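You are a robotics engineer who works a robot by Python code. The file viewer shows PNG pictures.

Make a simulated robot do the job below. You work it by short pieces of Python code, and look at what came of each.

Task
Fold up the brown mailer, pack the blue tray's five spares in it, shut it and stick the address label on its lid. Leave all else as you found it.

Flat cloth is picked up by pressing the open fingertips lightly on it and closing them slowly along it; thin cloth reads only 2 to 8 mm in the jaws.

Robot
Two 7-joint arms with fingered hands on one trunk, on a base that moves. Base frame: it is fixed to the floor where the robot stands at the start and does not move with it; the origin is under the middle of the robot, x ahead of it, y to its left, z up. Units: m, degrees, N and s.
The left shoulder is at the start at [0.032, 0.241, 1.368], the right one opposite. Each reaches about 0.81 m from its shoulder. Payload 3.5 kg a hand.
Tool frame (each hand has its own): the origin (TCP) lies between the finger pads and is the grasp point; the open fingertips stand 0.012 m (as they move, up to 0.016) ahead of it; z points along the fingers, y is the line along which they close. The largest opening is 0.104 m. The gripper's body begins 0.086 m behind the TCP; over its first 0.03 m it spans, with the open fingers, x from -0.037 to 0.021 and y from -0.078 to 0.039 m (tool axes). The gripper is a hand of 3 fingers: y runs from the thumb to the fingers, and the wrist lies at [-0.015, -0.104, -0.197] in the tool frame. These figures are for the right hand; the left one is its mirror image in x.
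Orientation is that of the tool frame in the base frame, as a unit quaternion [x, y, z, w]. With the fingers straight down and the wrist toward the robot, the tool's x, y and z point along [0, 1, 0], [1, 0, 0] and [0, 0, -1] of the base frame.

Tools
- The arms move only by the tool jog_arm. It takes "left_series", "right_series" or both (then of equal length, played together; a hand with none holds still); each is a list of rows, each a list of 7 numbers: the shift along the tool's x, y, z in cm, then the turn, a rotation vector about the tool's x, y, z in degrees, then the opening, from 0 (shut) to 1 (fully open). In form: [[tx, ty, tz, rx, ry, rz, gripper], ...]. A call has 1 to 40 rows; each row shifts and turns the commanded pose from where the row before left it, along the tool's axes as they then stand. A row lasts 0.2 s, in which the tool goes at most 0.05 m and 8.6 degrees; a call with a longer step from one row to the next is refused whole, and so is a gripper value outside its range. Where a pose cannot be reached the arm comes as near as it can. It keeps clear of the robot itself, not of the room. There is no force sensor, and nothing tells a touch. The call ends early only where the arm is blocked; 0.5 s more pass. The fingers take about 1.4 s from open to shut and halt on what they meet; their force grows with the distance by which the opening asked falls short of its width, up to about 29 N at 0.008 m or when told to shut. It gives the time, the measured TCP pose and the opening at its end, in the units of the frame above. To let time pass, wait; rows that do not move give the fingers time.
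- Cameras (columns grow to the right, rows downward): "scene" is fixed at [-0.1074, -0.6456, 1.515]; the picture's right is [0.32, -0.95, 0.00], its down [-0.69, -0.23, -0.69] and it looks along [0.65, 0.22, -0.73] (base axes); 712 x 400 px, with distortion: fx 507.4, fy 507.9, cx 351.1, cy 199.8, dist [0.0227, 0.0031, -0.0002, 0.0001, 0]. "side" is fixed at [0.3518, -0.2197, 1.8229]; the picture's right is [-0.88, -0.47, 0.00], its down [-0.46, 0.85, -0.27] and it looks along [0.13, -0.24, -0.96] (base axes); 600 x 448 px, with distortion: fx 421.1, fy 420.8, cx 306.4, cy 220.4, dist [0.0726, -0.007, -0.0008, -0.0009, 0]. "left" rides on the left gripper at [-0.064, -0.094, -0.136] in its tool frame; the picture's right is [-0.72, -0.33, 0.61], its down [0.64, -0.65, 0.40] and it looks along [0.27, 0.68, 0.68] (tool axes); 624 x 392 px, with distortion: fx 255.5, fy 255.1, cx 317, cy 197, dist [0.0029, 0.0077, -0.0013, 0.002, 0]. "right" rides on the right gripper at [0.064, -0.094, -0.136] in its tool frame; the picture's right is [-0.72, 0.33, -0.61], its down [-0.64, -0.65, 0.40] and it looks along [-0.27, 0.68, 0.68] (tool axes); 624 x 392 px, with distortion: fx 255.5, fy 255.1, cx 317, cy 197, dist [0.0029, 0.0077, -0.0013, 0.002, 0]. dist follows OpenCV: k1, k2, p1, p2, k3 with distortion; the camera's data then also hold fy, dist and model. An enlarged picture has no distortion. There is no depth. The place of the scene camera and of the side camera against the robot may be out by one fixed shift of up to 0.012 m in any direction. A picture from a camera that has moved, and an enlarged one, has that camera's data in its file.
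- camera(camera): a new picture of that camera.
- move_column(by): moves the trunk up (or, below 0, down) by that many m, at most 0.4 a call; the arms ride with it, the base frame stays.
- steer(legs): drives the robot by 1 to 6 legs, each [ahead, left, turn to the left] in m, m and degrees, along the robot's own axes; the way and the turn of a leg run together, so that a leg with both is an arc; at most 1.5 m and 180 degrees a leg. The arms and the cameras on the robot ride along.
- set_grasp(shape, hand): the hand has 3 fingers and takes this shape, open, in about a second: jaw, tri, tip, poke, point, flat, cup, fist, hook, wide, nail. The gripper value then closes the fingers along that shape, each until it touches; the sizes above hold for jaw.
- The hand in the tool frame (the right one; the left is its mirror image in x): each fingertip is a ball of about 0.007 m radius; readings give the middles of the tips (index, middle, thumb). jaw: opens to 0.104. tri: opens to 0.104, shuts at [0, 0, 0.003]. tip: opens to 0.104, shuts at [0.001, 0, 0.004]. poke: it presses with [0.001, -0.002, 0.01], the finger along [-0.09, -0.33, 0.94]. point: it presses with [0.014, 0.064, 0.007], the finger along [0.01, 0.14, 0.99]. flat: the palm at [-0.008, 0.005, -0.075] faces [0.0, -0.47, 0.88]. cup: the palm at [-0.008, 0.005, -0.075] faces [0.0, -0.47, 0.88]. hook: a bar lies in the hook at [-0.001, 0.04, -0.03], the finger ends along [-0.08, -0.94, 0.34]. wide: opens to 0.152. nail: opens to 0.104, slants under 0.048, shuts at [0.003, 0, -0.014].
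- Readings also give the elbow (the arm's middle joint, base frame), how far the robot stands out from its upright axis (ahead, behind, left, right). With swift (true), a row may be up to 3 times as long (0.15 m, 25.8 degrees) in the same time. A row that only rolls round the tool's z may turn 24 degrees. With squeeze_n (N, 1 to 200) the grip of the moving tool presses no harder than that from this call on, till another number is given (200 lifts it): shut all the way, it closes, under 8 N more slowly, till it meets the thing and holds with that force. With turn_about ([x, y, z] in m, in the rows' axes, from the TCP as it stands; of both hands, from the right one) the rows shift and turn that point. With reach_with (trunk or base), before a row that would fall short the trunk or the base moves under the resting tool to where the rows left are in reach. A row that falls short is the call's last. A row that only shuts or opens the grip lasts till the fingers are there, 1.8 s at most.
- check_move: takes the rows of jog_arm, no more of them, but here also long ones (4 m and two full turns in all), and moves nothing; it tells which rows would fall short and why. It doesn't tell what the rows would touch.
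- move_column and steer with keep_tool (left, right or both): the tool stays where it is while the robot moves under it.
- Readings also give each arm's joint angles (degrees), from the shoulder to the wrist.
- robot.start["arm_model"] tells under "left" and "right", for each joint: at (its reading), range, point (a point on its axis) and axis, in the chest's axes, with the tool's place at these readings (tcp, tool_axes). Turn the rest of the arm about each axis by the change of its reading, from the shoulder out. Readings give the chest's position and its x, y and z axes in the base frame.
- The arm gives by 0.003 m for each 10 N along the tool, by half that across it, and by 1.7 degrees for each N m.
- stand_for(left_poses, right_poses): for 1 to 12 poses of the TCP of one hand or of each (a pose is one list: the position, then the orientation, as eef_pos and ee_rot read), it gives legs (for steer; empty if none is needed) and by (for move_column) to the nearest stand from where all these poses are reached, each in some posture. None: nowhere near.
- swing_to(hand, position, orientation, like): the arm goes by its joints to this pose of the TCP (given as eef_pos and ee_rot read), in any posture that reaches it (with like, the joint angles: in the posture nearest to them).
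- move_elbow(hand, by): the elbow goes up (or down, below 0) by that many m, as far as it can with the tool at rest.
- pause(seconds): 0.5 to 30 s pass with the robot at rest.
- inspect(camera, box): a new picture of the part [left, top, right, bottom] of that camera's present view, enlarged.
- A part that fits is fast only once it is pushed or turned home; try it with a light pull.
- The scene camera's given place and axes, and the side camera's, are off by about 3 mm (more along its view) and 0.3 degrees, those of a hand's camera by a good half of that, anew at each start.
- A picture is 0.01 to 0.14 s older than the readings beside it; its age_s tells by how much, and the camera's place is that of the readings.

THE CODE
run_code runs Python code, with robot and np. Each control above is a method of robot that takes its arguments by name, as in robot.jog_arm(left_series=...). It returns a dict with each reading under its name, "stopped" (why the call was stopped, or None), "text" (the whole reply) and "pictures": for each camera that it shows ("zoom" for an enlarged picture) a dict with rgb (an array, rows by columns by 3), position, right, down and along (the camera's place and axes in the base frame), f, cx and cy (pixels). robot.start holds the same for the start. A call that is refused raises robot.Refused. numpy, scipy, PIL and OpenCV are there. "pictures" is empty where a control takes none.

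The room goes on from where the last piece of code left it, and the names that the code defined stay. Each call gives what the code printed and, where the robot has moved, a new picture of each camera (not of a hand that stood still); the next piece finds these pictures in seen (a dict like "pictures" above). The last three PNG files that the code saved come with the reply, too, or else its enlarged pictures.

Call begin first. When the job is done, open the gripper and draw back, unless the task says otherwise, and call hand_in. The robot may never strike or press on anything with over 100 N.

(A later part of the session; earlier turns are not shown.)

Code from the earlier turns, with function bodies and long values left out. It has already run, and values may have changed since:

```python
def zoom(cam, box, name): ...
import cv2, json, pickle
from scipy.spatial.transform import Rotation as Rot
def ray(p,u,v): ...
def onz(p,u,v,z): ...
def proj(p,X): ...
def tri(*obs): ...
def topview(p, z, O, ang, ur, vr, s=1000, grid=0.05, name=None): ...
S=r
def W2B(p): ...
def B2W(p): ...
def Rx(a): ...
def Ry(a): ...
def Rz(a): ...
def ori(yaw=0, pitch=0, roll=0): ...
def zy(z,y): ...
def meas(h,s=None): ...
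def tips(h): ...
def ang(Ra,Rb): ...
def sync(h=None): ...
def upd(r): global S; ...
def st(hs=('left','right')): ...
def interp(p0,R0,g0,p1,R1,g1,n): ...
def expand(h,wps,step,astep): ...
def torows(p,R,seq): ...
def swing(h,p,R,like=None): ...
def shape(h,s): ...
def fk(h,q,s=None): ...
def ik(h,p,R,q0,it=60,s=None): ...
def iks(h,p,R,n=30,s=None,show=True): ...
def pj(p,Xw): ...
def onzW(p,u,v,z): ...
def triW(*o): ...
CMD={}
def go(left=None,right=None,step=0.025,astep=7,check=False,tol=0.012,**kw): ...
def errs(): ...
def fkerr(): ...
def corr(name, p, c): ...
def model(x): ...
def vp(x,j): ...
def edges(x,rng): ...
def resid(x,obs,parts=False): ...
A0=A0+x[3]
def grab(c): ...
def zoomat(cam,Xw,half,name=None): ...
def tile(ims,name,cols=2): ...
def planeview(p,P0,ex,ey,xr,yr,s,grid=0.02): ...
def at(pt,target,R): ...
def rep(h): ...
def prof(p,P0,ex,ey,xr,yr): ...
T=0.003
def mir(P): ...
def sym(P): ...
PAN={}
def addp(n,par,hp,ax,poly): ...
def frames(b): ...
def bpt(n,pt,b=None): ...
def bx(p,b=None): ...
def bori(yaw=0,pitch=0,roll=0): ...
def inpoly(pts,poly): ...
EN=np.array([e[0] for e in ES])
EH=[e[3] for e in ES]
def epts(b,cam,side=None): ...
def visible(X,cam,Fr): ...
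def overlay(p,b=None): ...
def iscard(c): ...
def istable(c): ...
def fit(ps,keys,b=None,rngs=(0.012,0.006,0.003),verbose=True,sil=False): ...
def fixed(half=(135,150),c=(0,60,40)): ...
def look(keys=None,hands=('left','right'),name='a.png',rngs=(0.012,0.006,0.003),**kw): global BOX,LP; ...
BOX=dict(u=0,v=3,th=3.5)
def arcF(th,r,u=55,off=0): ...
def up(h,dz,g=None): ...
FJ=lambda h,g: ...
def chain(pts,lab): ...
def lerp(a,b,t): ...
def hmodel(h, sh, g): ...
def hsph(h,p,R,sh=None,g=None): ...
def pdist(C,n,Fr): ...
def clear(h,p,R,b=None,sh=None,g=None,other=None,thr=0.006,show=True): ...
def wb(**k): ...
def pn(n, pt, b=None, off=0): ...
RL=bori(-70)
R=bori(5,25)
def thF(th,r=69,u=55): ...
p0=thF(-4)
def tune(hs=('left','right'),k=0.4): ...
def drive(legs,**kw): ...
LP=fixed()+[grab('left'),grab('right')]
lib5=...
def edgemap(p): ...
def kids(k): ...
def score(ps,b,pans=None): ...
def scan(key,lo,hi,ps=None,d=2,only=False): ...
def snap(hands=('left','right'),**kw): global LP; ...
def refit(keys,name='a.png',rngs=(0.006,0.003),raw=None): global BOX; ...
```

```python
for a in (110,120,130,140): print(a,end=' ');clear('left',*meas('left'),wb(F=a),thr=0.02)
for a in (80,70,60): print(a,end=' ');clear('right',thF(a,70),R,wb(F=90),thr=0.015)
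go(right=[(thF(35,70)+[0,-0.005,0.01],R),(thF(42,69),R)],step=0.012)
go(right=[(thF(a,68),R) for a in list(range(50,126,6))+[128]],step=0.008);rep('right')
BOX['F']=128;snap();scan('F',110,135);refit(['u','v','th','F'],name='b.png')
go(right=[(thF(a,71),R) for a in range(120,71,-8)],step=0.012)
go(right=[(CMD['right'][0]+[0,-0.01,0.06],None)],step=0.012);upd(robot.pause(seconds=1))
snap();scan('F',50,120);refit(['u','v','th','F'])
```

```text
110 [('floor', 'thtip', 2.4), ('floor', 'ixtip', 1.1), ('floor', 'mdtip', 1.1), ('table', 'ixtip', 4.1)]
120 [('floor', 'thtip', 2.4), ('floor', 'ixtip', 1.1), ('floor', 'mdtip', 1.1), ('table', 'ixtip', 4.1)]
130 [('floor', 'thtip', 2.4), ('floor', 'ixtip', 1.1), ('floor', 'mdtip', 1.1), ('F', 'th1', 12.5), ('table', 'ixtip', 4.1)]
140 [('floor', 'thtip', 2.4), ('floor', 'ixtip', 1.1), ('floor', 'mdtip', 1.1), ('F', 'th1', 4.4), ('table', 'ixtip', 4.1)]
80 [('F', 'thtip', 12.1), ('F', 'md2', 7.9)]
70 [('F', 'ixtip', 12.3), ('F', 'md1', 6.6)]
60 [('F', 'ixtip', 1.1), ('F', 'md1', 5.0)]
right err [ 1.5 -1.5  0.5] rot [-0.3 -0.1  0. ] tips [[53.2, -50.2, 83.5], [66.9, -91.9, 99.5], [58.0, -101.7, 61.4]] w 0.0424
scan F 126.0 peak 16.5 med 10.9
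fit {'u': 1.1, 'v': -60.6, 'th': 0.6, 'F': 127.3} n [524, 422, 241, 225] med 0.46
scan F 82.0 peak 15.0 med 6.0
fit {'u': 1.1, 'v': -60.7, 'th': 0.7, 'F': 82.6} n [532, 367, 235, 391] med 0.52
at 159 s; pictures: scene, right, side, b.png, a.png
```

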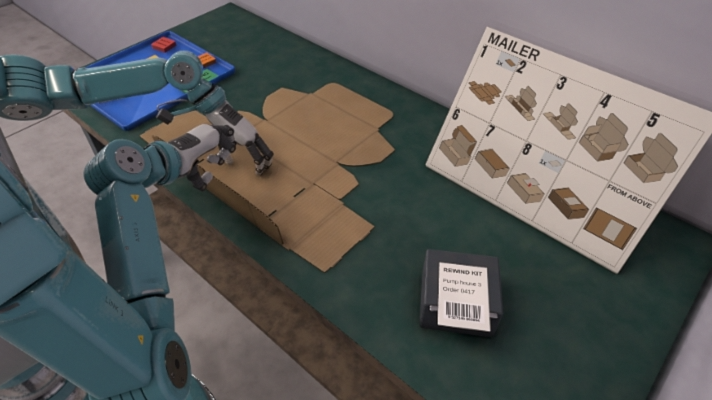

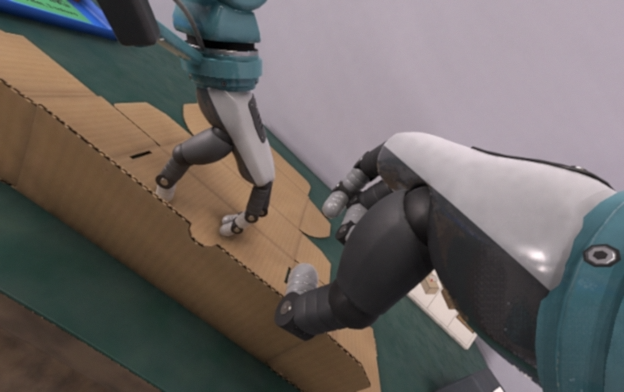

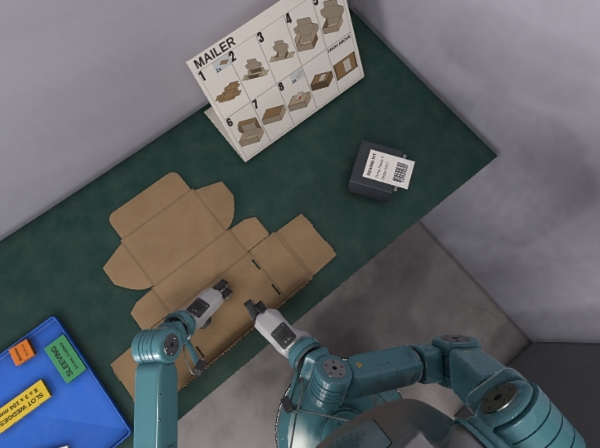

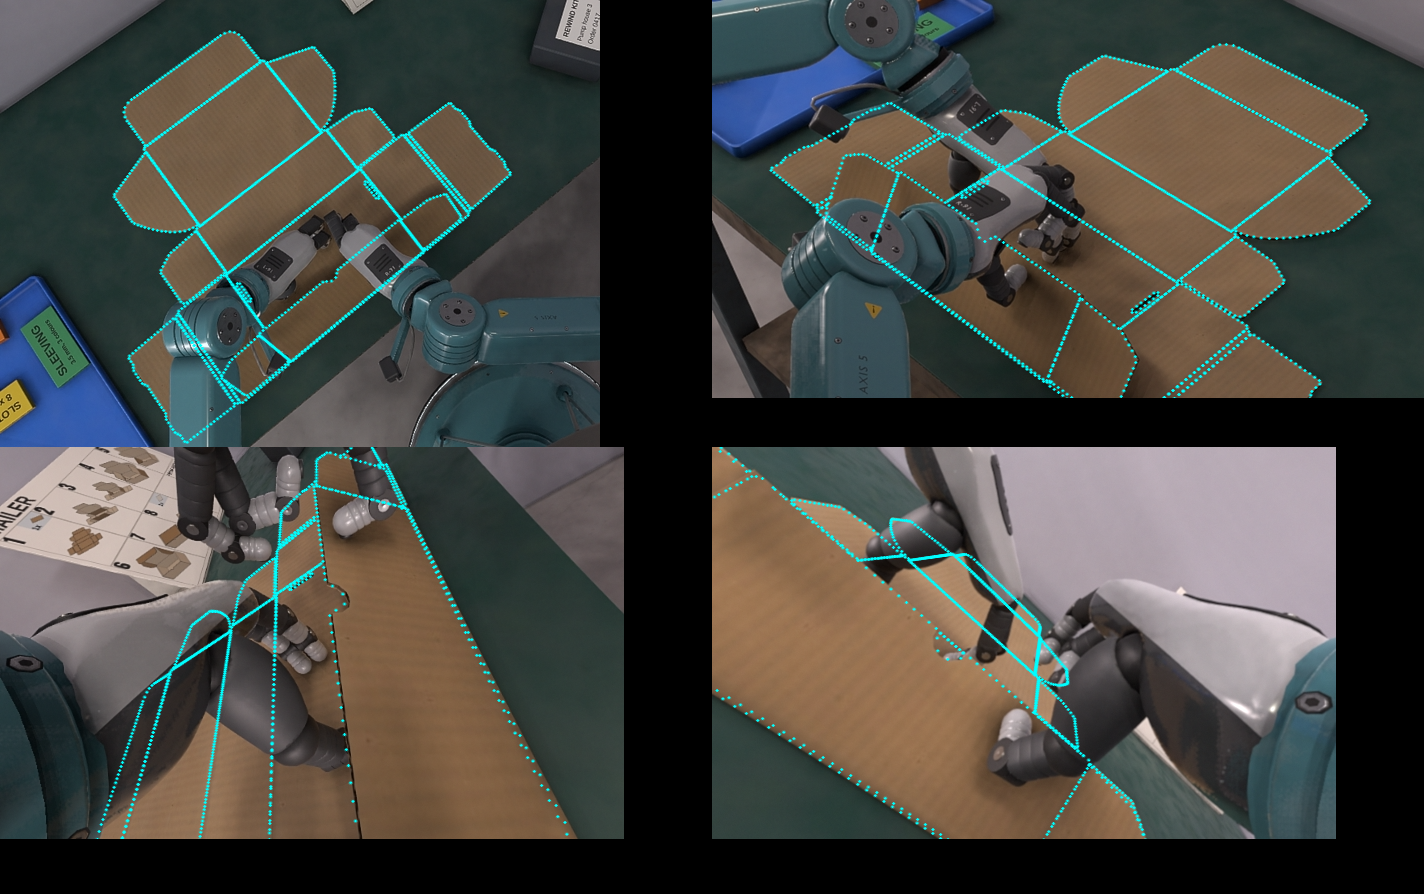

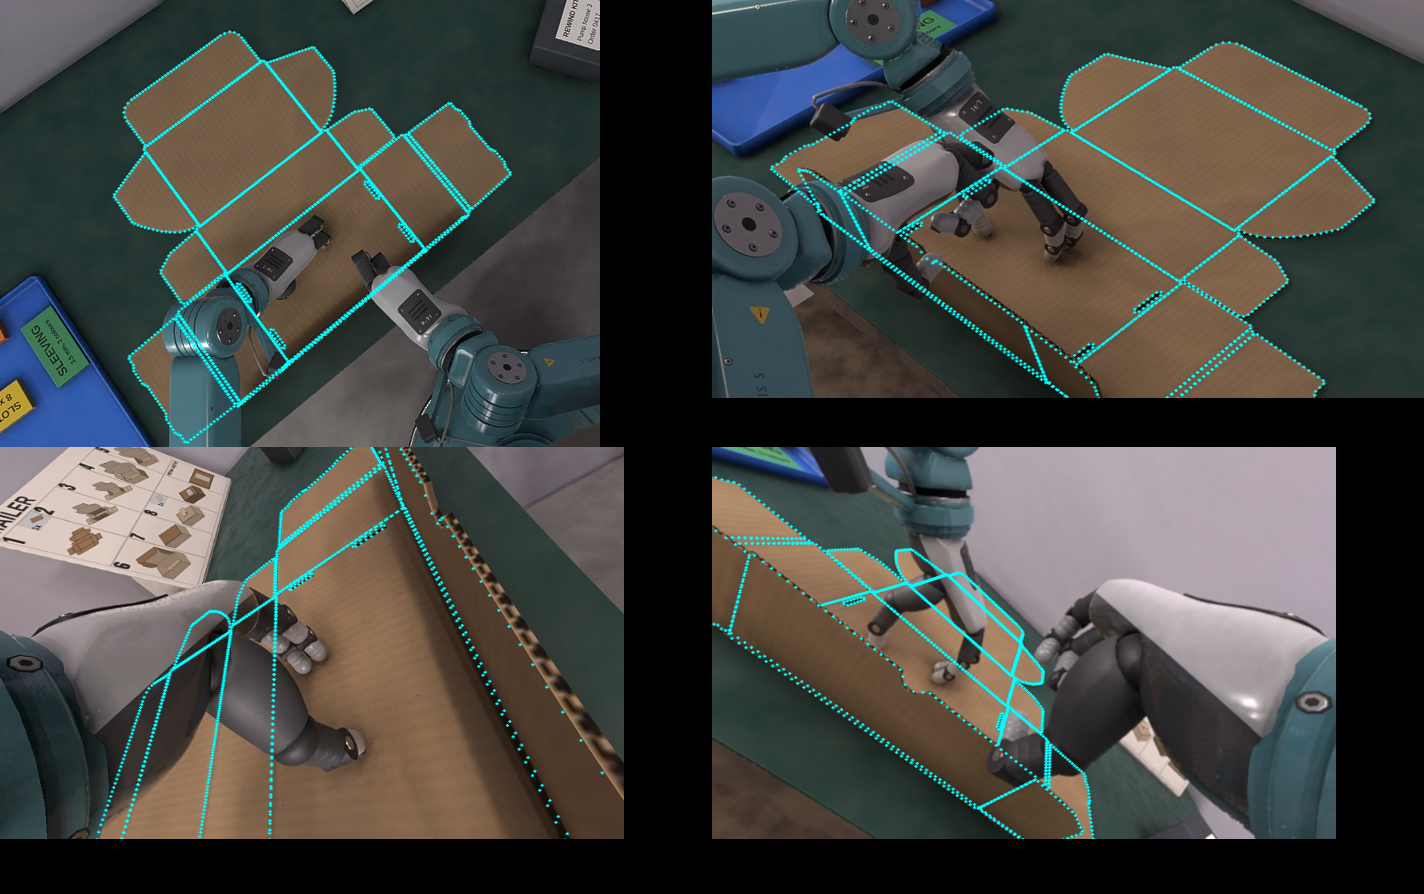

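```python
lib6=r'''
from scipy.ndimage import distance_transform_edt
SDF={}
for n,P in PAN.items():
    lo=P['poly'][:,:2].min(0)-0.08;hi=P['poly'][:,:2].max(0)+0.08;sz=np.ceil((hi-lo)/0.0005).astype(int)
    m=np.ones((sz[1],sz[0]),np.uint8);cv2.fillPoly(m,[np.round((P['poly'][:,:2]-lo)/0.0005).astype(np.int32)],0)
    SDF[n]=(lo,(distance_transform_edt(m)*0.0005).astype(np.float32))
def pd(C,n,Fr):
    R,t=Fr[n];Y=(C-t)@R;lo,D=SDF[n]
    i=np.clip(((Y[...,0]-lo[0])/0.0005+0.5).astype(int),0,D.shape[1]-1);j=np.clip(((Y[...,1]-lo[1])/0.0005+0.5).astype(int),0,D.shape[0]-1)
    return np.hypot(D[j,i],np.maximum(0,abs(Y[...,2])-T/2))
OBST=[((-0.80,-0.16,0),(-0.322,0.18,0.03)),((0.26,0.205,0),(0.72,0.42,0.33)),((0.42,-0.12,0),(0.60,0.06,0.10)),((-2,0.415,-1),(2,1,2))]
def envd(C):
    d=np.hypot(np.maximum(0,C[...,2]+0.001),np.maximum(0,-0.19-C[...,1]))
    for lo,hi in OBST: d=np.minimum(d,np.linalg.norm(np.maximum(0,np.maximum(np.array(lo)-C,C-np.array(hi))),axis=-1))
    return d
def shoulder(h,s=None):
    s=s or S;return B2W(np.array(s['chest position'])+np.array(s['chest axes']).T@[0.02,0.2405*(1 if h=='left' else -1),0])
def wristpt(h): return np.array([-0.015 if h=='right' else 0.015,-0.104,-0.197])
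HAX=np.array([0,0.602,0.799])
def armok(h,P,Rs,sh=None):
    # returns margin (deg) and elbow for best swivel
    sh=shoulder(h) if sh is None else sh;Wp=P+Rs@wristpt(h);D=Wp-sh;L=np.linalg.norm(D,axis=1);d=D/L[:,None];L1,L2=0.302,0.28
    a=np.clip((L1**2-L2**2+L**2)/(2*L),-L1,L1);rr=np.sqrt(L1**2-a**2);sg=1 if h=='right' else -1
    dn=np.array([0,0,-1.]);e1=dn-d*(d@dn)[:,None];e1/=np.linalg.norm(e1,axis=1)[:,None]+1e-9;e2=np.cross(e1,d)*sg
    best=np.full(len(P),-999.);EL=np.zeros_like(P);ax=Rs@HAX
    for sw in np.radians(np.arange(10,101,10)):
        E=sh+d*a[:,None]+rr[:,None]*(np.cos(sw)*e1+np.sin(sw)*e2);f=(Wp-E)/np.linalg.norm(Wp-E,axis=1)[:,None]
        wp=np.degrees(np.arccos(np.clip((f*ax).sum(1),-1,1)))
        m=np.minimum(np.minimum(112-wp,30),np.minimum((E[:,2]-0.09)*500,(sg*(E[:,0]-sh[0])+0.02)*500))-abs(np.degrees(sw)-40)*0.12
        k=m>best;best[k]=m[k];EL[k]=E[k]
    best=np.minimum(best,np.minimum((0.565-L)*600,(L-0.22)*600))
    return best,EL,Wp
def armsph(h,s=None):
    s=s or S;p,R,P,A=fk(h,s[h+'_joint angles'],s);Wp=p+R@wristpt(h);E=B2W(s[h+'_elbow']);sh=shoulder(h,s);t=np.linspace(0,1,9)[:,None]
    return np.r_[Wp+(E-Wp)*t,E+(sh-E)*t],np.r_[[0.045]*9,[0.055]*9]
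def armclear(h,b=None):
    C,r=armsph(h);Fr=frames(b or BOX);return sorted([(round(float((pdist(C,n,Fr)-r).min())*1000),n) for n in PAN])[:2]
def plan(h,sh,g,cpt,steps,yaw,pitch,roll,ign=('thtip',),near=0.013,other=None,cap=0.012,w=1.0,show=True,shp=None,d=10,ignpan=()):
    # steps: list of (box state, target of tool point cpt)
    G=np.array([(a,b,c) for a in np.arange(yaw[0],yaw[1]+1,d) for b in np.arange(pitch[0],pitch[1]+1,d) for c in np.arange(roll[0],roll[1]+1,d)])
    Rs=np.array([ori(*x) for x in G]);c,r,l=hmodel(h,sh,g);c=c-cpt
    dc=np.linalg.norm(c,axis=1);keep=dc>near
    if h=='left' or True:
        for i in range(len(c)):
            if sh=='jaw' and l[i][:2]=='md' and abs(cpt[1])>0.003 and cpt[1]>0 and np.linalg.norm(c[i,1:])<near: keep[i]=False
    c,r,dc=c[keep],r[keep],dc[keep];l=[x for x,k in zip(l,keep) if k]
    allow=np.minimum(cap,np.maximum(0.001,(dc-0.012)*0.22))
    off=np.einsum('nij,kj->nki',Rs,c).astype(np.float32);cost=[];info=[]
    o='left' if h=='right' else 'right'
    if other is None:
        C2,r2,_=hsph(o,*CMD[o]);Ca,ra=armsph(o);C2=np.r_[C2[::3],Ca];r2=np.r_[r2[::3],ra]
    else: C2,r2=other
    for b,tg in steps:
        P=tg-Rs@cpt;am,EL,Wp=armok(h,P,Rs,shp);Fr=frames(b);ok=np.where(am>-12)[0]
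        cs=np.full(len(G),1e4);C=off[ok]+tg;dm=envd(C)
        fa=Wp[ok,None]+(EL[ok]-Wp[ok])[:,None]*np.linspace(0.15,1,6)[None,:,None];fm=envd(fa)
        for n in PAN:
            if n in ignpan: continue
            dm=np.minimum(dm,pd(C,n,Fr));fm=np.minimum(fm,pd(fa,n,Fr))
        v=np.maximum(0,allow-(dm-r)).max(1) if len(ok) else np.zeros(0)
        v=np.maximum(v,np.maximum(0,0.06-fm).max(1)*0.5) if len(ok) else v
        if len(ok) and len(C2):
            Cs=np.concatenate([C[:,::4],fa],1);rs=np.r_[r[::4],[0.045]*6]
            dd=(np.sqrt(np.maximum(0,(Cs**2).sum(2)[...,None]-2*Cs@C2.T+(C2**2).sum(1)))-rs[:,None]-r2).min((1,2))
            v=np.maximum(v,np.maximum(0,0.02-dd)*0.7)
        cs[ok]=(v*1000)**2+np.maximum(0,12-am[ok])**2*0.1+np.maximum(0,25-am[ok])*0.02
        vv=np.full(len(G),99.);vv[ok]=v*1000;cost.append(cs);info.append((vv,am))
    Q=Rot.from_matrix(Rs).as_quat();prev=None;bk=[];idx=[]
    for cs in cost:
        k=np.argsort(cs)[:900]
        if prev is None: acc=cs[k]
        else:
            an=np.degrees(2*np.arccos(np.clip(abs(Q[k]@Q[prev].T),0,1)));tot=acc[None]+w*(an*0.03+(an/14)**2*0.5+np.maximum(0,an-22)**2);j=tot.argmin(1);acc=cs[k]+tot[np.arange(len(k)),j];bk.append(j)
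        prev=k;idx.append(k)
    j=acc.argmin();path=[idx[-1][j]]
    for t in range(len(bk)-1,-1,-1): j=bk[t][j];path.append(idx[t][j])
    path=path[::-1];out=[]
    for (b,tg),k,(vv,am) in zip(steps,path,info):
        out.append((tg-Rs[k]@cpt,Rs[k]))
        if show: print(G[k],'viol %.1f arm %.0f'%(vv[k],am[k]),np.round(tg*1000),[x for x in clear(h,*out[-1],b,sh,g,thr=0.003,show=False)])
    return out
'''
exec(lib6)
for h in ('left','right'):
    p,R_=meas(h);print(h,armok(h,p[None],R_[None]),B2W(S[h+'_elbow']),S[h+'_joint angles'],shoulder(h))
def tipped(a,F,lift=0):
    # floor tipped by a about the back crease, back wall flat
    c=bx([0,76.4,0]);f=Rz(BOX['th'])@Rx(-a)@np.array([0,-0.0764,0])
    return wb(u=(c+f)[0]*1000,v=(c+f)[1]*1000,z=f[2]*1000,rx=-a,B=a,F=F)
for a in (0,30,50,70):
    b=tipped(a,55);print(a,pn('F',(55,-140),b),pn('eFL',(-189,-140),b),pn('IL',(-287,-71),b),pn('lid',(0,200),b))
```

```text
left (array([30.]), array([[-0.2793, -0.3005,  0.2301]]), array([[-0.1268, -0.0666,  0.2098]])) [-0.2745 -0.3045  0.2214] [41.7, 11.4, -42.0, 71.5, 53.5, -63.1, -41.0] [-0.2322 -0.4962  0.4553]
right (array([30.]), array([[ 0.3532, -0.3781,  0.1985]]), array([[ 0.0867, -0.3187,  0.2606]])) [ 0.3093 -0.4546  0.1623] [11.2, 15.7, -52.7, 127.4, -33.4, -76.2, 48.7] [ 0.2488 -0.498   0.4552]
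0 [ 0.0574 -0.173   0.0526] [-0.1866 -0.1758  0.0526] [-0.2851 -0.1351  0.0005] [-0.0013  0.1392  0.0005]
30 [ 0.0568 -0.1216  0.1403] [-0.1872 -0.1244  0.1403] [-0.2853 -0.1154  0.0742] [-0.0013  0.1392  0.0005]
50 [ 0.0561 -0.0654  0.179 ] [-0.1878 -0.0683  0.179 ] [-0.2857 -0.0825  0.1134] [-0.0013  0.1392  0.0005]
70 [0.0554 0.0005 0.1962] [-0.1886 -0.0024  0.1962] [-0.2862 -0.0381  0.139 ] [-0.0013  0.1392  0.0005]
at 159 s; pictures: none, as the robot has not moved
```

```python
go(left=[up('left',0.05),(bx([-180,20,130]),ori(-40,10))],right=[up('right',0.03)])
shape('right','jaw')
drive([[0.09,0.12,0]]);st()
go(left=[(bx([-250,120,110]),ori(-45,20))],right=[(bx([32,-85,130]),bori(0,8),0.45)]);tune();st()
snap();refit(['u','v','th','F'])
```

```text
base [-111. -470.] -0.22394699116232175
left p [-300.4   48.1  131.3] err [0. 0. 0.] rot [0. 0. 0.] w 61.0 jaw q [ 27  34 -21 108  50 -65 -11] elb [-516 -290  224]
right p [-65.7 -52.7 154.8] err [0. 0. 0.] rot [0. 0. 0.] w 97.1 jaw q [ 13  14 -52 132 -32 -81  44] elb [ 178 -357  160]
TEXT: ['right hand out of reach, approached as far as the arm can: row 4 (row 4: joint 4 at its end (1 is at the shoulder); short by 0.006 m and 1.0 degrees)']
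SHORT
left p [-250.1   55.9  110.1] err [ 0.2 -0.4  0.1] rot [-0.3  0.1  0.2] w 61.0 jaw q [ 24  29 -23 104  52 -52 -20] elb [-492 -300  204]
right p [  -3.6 -111.8  138.4] err [-37.7  33.6   8.4] rot [6.2 0.4 1.4] w 46.1 jaw q [  4  22 -46 144 -24 -90  42] elb [ 219 -396  164]
Traceback (most recent call last):
  File "code36", line 5, in <module>
    go(left=[(bx([-250,120,110]),ori(-45,20))],right=[(bx([32,-85,130]),bori(0,8),0.45)]);tune();st()
    ~~^^^^^^^^^^^^^^^^^^^^^^^^^^^^^^^^^^^^^^^^^^^^^^^^^^^^^^^^^^^^^^^^^^^^^^^^^^^^^^^^^^^
RuntimeError: move fell short
at 166 s; pictures: scene, right, left, side
```

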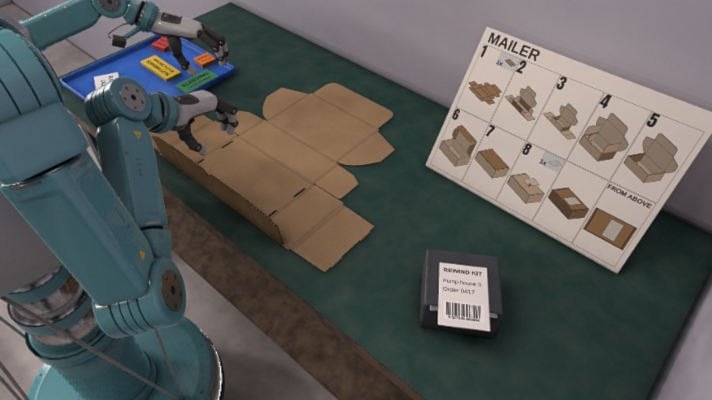

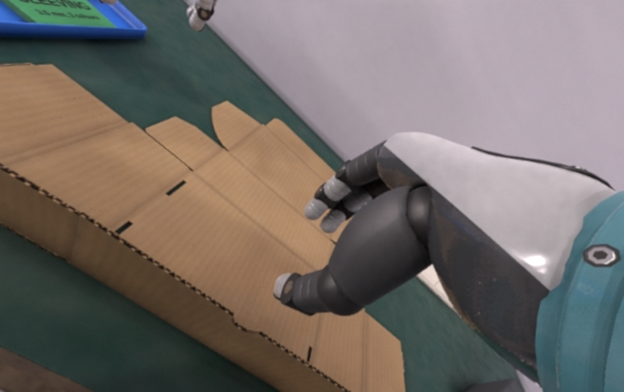

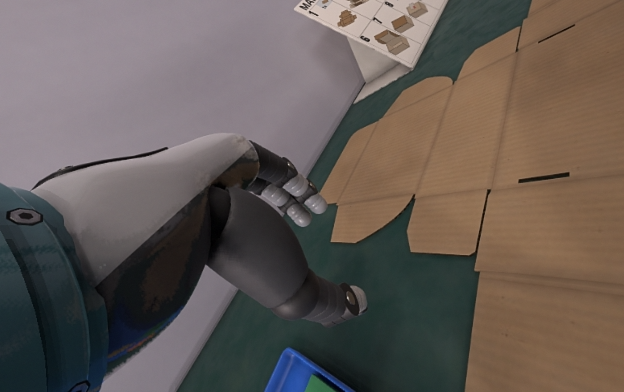

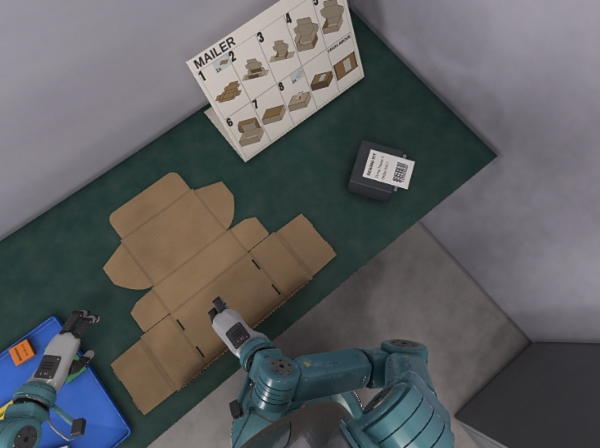

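```python
for q4 in (2,10,20,30,45,90,130,140,144):
    q=list(S['right_joint angles']);q[3]=q4;p,R_,P,A=fk('right',q);print(q4,np.linalg.norm(p+R_@wristpt('right')-shoulder('right')))
def column(by):
    upd(robot.move_column(by=by));sync();print('shoulder',shoulder('right'),S['trunk travel left (down, up)'])
column(0.06);st()
```

```text
2 0.5810516197455772
10 0.5829628132394906
20 0.5813640886839841
30 0.5753475746738114
45 0.5581493187459963
90 0.45135736073631166
130 0.29826166736015747
140 0.25362673233304805
144 0.23523406535644964
shoulder [ 0.1271 -0.4192  0.5158] [-0.373, 0.381]
left p [-251.    55.8  169.4] err [0. 0. 0.] rot [0. 0. 0.] w 61.0 jaw q [ 28  35 -32 100  56 -45 -16] elb [-511 -294  288]
right p [  -2.6 -110.4  199. ] err [0. 0. 0.] rot [0. 0. 0.] w 46.2 jaw q [  5  22 -45 142 -21 -90  43] elb [ 222 -395  229]
at 167 s; pictures: scene, right, left, side
```

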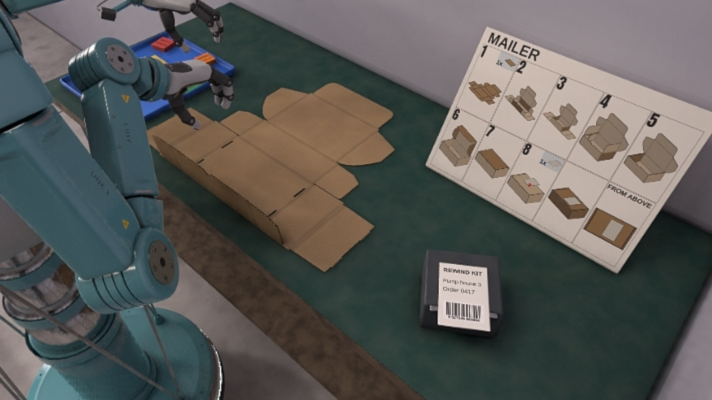

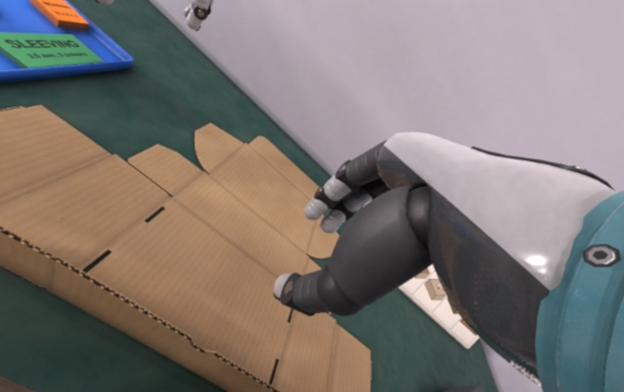

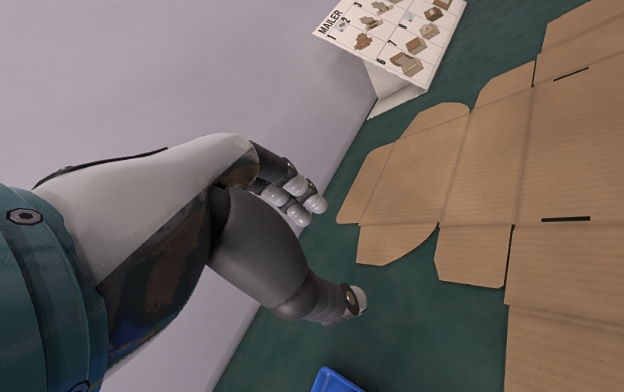

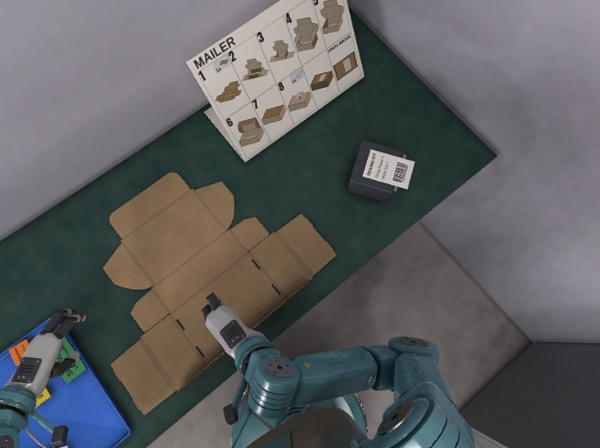

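```python
lib6=lib6.replace("(L-0.22)*600","(L-0.235)*600").replace("(0.565-L)*600","(0.585-L)*600");exec(lib6)
Rp=bori(0,90-BOX['F']);pp=pn('F',(28,-76.4-56))
go(right=[(pp+[0,0,0.065],Rp,0.4)],left=[(bx([-240,140,100]),ori(-45,15))]);tune();
snap();refit(['u','v','th','F'])
Rp=bori(0,90-BOX['F']);pp=pn('F',(28,-76.4-56))
go(right=[(pp,Rp)],step=0.015);rep('right')
go(right=[(None,None,0.0)],squeeze_n=20);rep('right')
wp=[(pp+[0,0.004,0.035],Rp),(pp+[0,0.012,0.07],Rp)]
go(right=wp,step=0.008);rep('right');st()
snap();tile(LP,'b.png')
```

```text
fit {'u': 1.1, 'v': -60.4, 'th': 0.7, 'F': 84.2} n [629, 436, 267, 459] med 0.44
right err [ 0.2 -0.2 -1.2] rot [ 0.2 -0.4 -0. ] tips [[24.0, -114.1, 53.2], [41.4, -114.7, 53.9], [30.4, -171.2, 49.0]] w 0.0411
right err [ 0.1 -0.6 -0.9] rot [ 0.2 -0.4 -0. ] tips [[24.1, -136.8, 51.8], [41.5, -136.3, 51.3], [30.6, -150.3, 51.1]] w 0.0
right err [ 0.8 -0.5  1.1] rot [ 0.  -0.4 -0. ] tips [[22.4, -125.1, 125.0], [36.3, -124.8, 124.0], [29.2, -137.0, 123.2]] w 0.0
left p [-240.3   75.6   99.4] err [ 0.1 -0.5 -0.3] rot [0.1 0.2 0.1] w 61.0 jaw q [ 31  28 -38  84  55 -42 -23] elb [-479 -270  282]
right p [  30.8 -130.7  127.3] err [ 0.8 -0.5  1.1] rot [ 0.  -0.4 -0. ] w 0.0 jaw q [ -2  29 -41 136 -15 -82  48] elb [ 255 -428  239]
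at 174 s; pictures: scene, right, left, side, a.png, b.png
```

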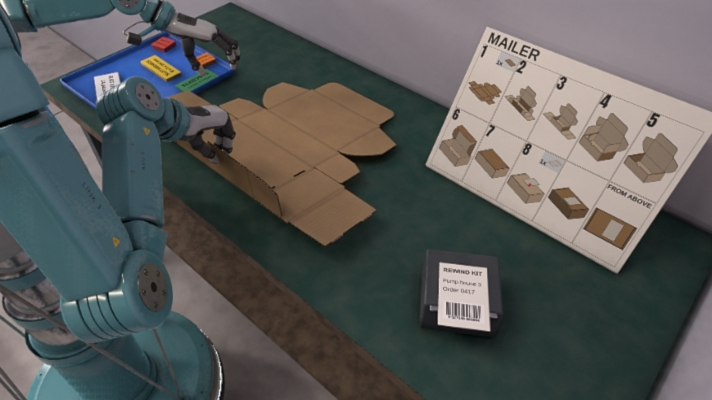

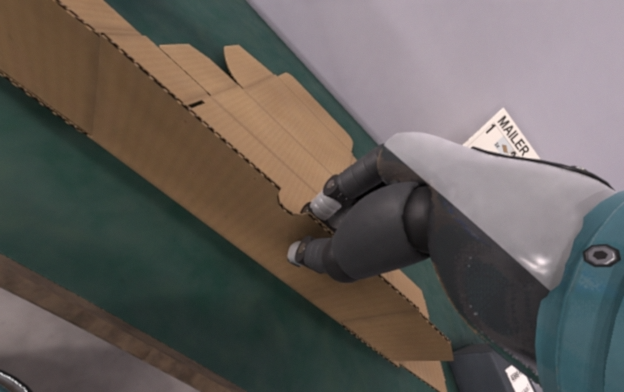

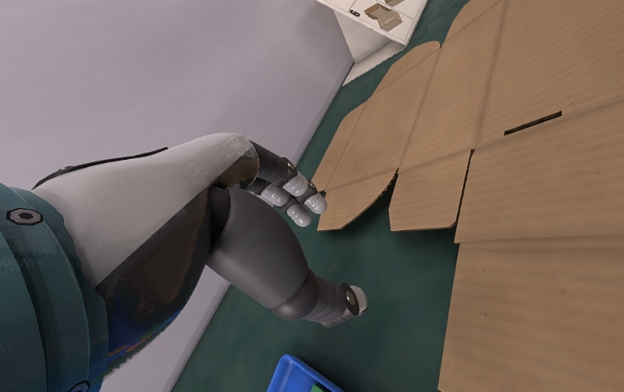

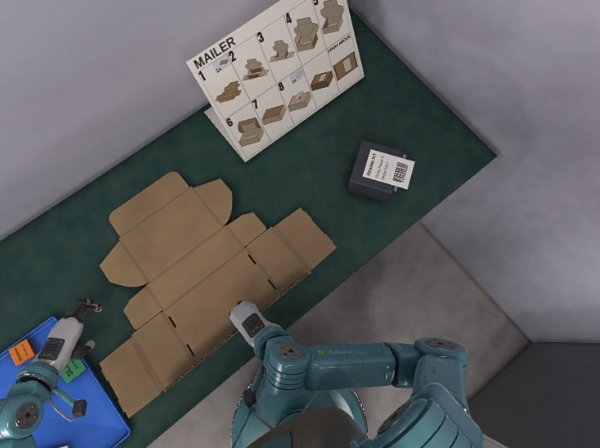

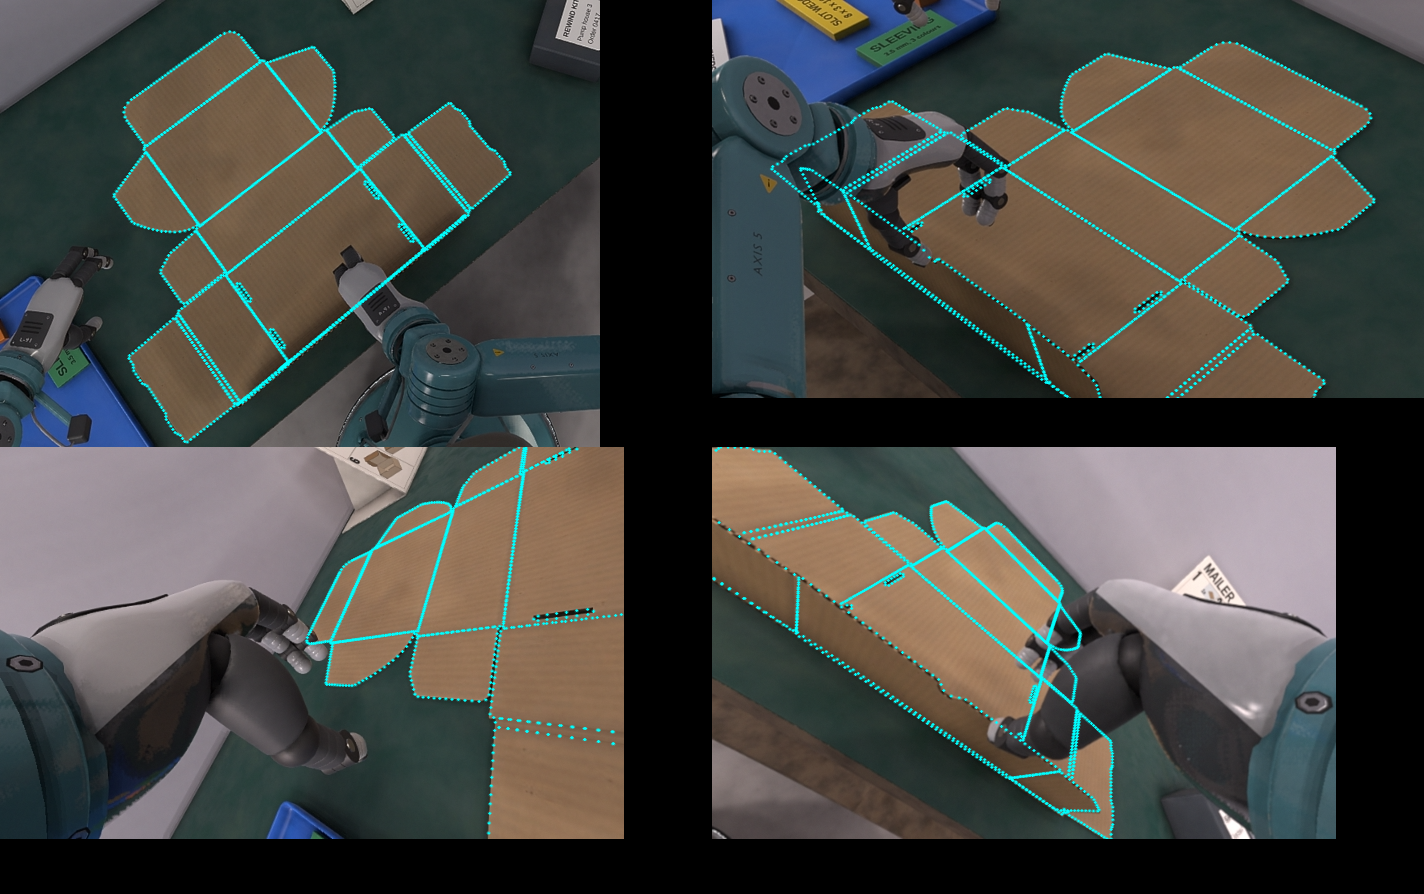

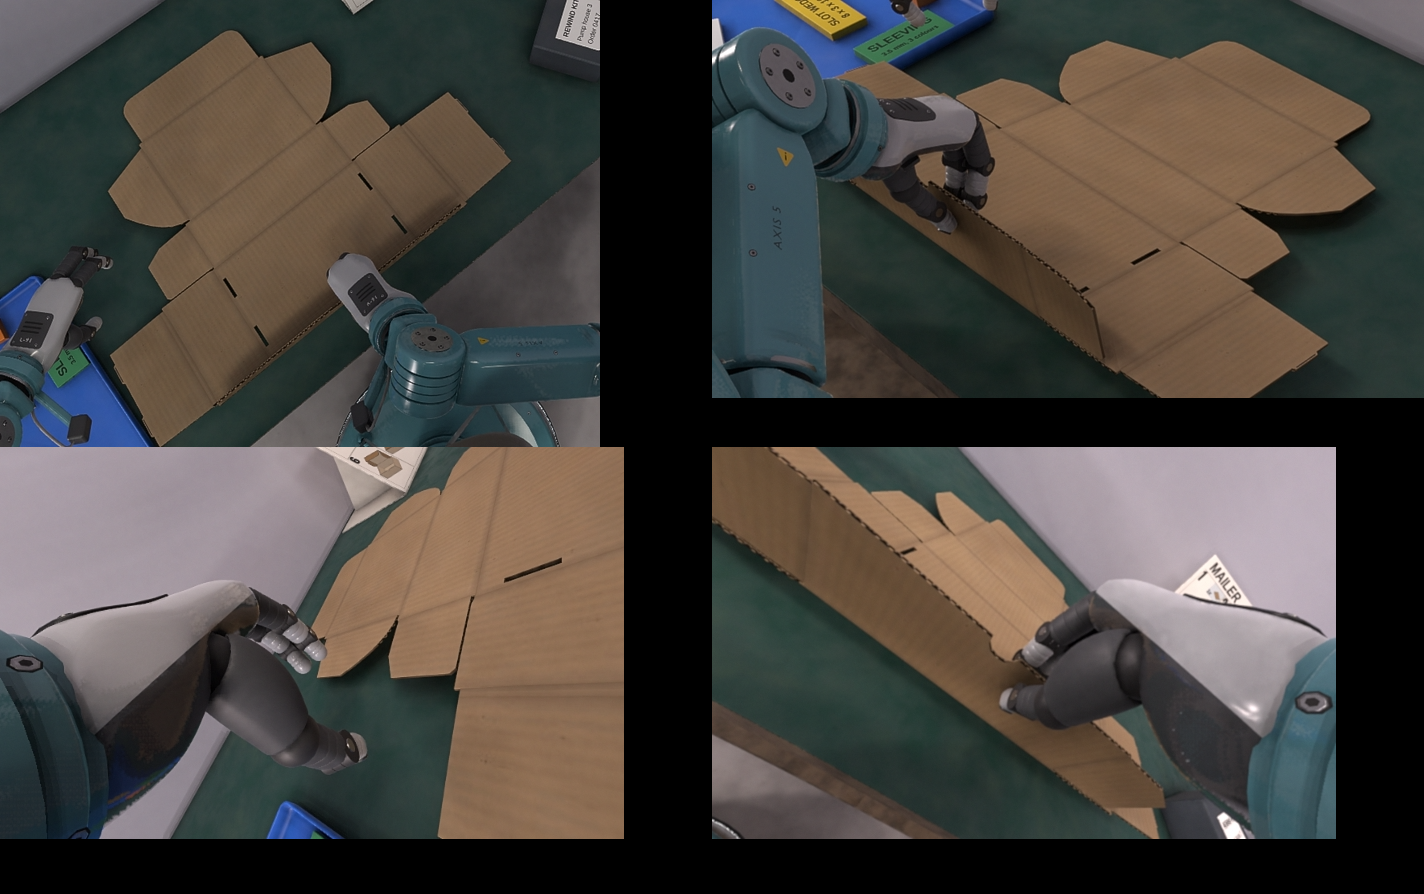

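```python
B0=dict(BOX)
BOX.update(z=57,rx=-9,v=-55,B=3,lid=2,tuck=1,F=84)
BOX=fit(LP,['u','v','z','th','rx','ry','F'],rngs=(0.015,0.008))
refit(['u','v','z','th','rx','ry','F','B','lid','tuck','SL','SR'],rngs=(0.008,0.005,0.003))
for n,p_ in (('WL',(-160,190)),('WL',(-181,225)),('WL',(-181,274)),('eBL',(-189,139)),('tuck',(0,381))): print(n,pn(n,p_)*1000)
```

```text
fit {'u': 0.4, 'v': -54.9, 'z': 59.1, 'th': 0.3, 'rx': -12.2, 'ry': 0.3, 'F': 74.1} n [608, 501, 226, 416] med 1.22
fit {'u': 0.6, 'v': -54.5, 'z': 58.3, 'th': 0.3, 'rx': -10.1, 'ry': 0.0, 'F': 78.5, 'B': 0.6, 'lid': 1.8, 'tuck': -0.2, 'SL': 0.1, 'SR': -0.1} n [641, 501, 226, 424] med 0.39
WL [-160.4527  132.0336   27.6664]
WL [-181.6379  166.6033   22.9625]
WL [-181.8976  215.1561   16.3626]
eBL [-189.1822   81.4294   35.1005]
tuck [ -1.4672 322.0953   1.5696]
at 174 s; pictures: a.png
```

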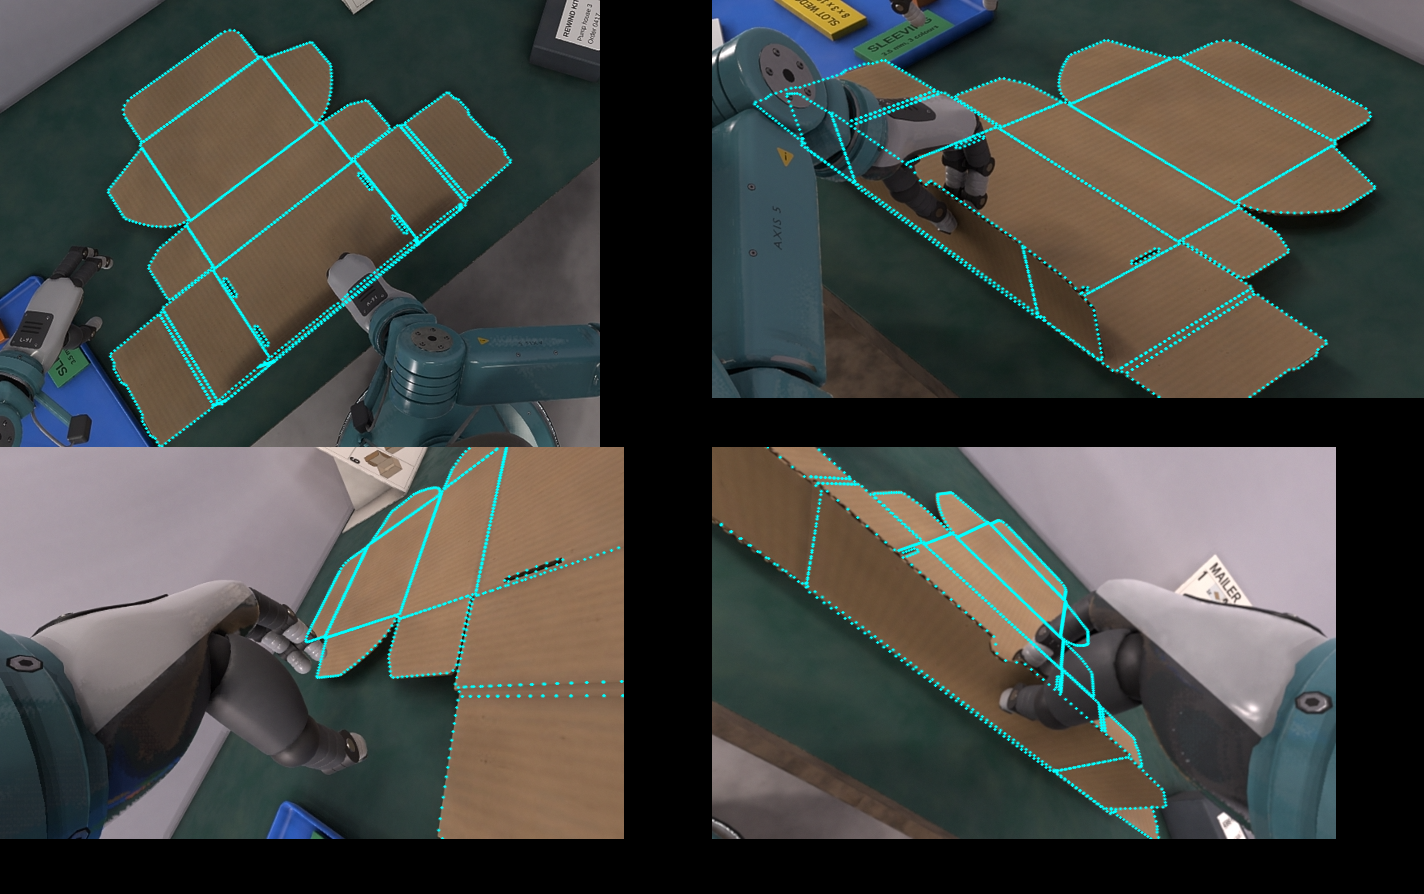

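```python
piv=pn('floor',(28,-76.4));p_,R_=CMD['right']
Q=Rx(14);go(right=[(piv+Q@(p_-piv)+[0,0.01,-0.02],Q@R_)],step=0.006,astep=3);rep('right');st(['right'])
snap();BOX.update(z=43,rx=-6,v=BOX['v']+10,F=70)
BOX=fit(LP,['u','v','z','th','rx','ry','F'],rngs=(0.02,0.012,0.008))
refit(['u','v','z','th','rx','ry','F','B','lid'],rngs=(0.008,0.005,0.003))
for n,p_ in (('WL',(-160,190)),('WL',(-181,225)),('WL',(-181,274)),('eBL',(-189,139)),('tuck',(0,381))): print(n,pn(n,p_)*1000)
```

```text
right err [ 0.2 -0.3  0.1] rot [-0.  -0.4  0.1] tips [[22.3, -128.3, 103.7], [41.2, -127.1, 102.8], [29.3, -139.6, 99.7]] w 0.0
right p [  30.3 -133.5  104.6] err [ 0.2 -0.3  0.1] rot [-0.  -0.4  0.1] w 0.0 jaw q [-12  31 -44 130 -38 -63  60] elb [ 264 -474  250]
fit {'u': 2.0, 'v': -47.6, 'z': 39.1, 'th': 0.1, 'rx': -7.2, 'ry': 0.0, 'F': 73.4} n [578, 508, 235, 327] med 0.46
fit {'u': 2.0, 'v': -47.5, 'z': 39.1, 'th': 0.1, 'rx': -7.4, 'ry': 0.0, 'F': 73.4, 'B': 0.9, 'lid': 1.7} n [587, 508, 234, 330] med 0.40
WL [-158.1952  141.0451   17.8333]
WL [-179.2345  175.8984   14.9023]
WL [-179.2897  224.7255   10.7891]
eBL [-187.1376   90.2469   22.6641]
tuck [  1.5897 331.5217   1.4517]
at 176 s; pictures: scene, right, side, a.png
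```

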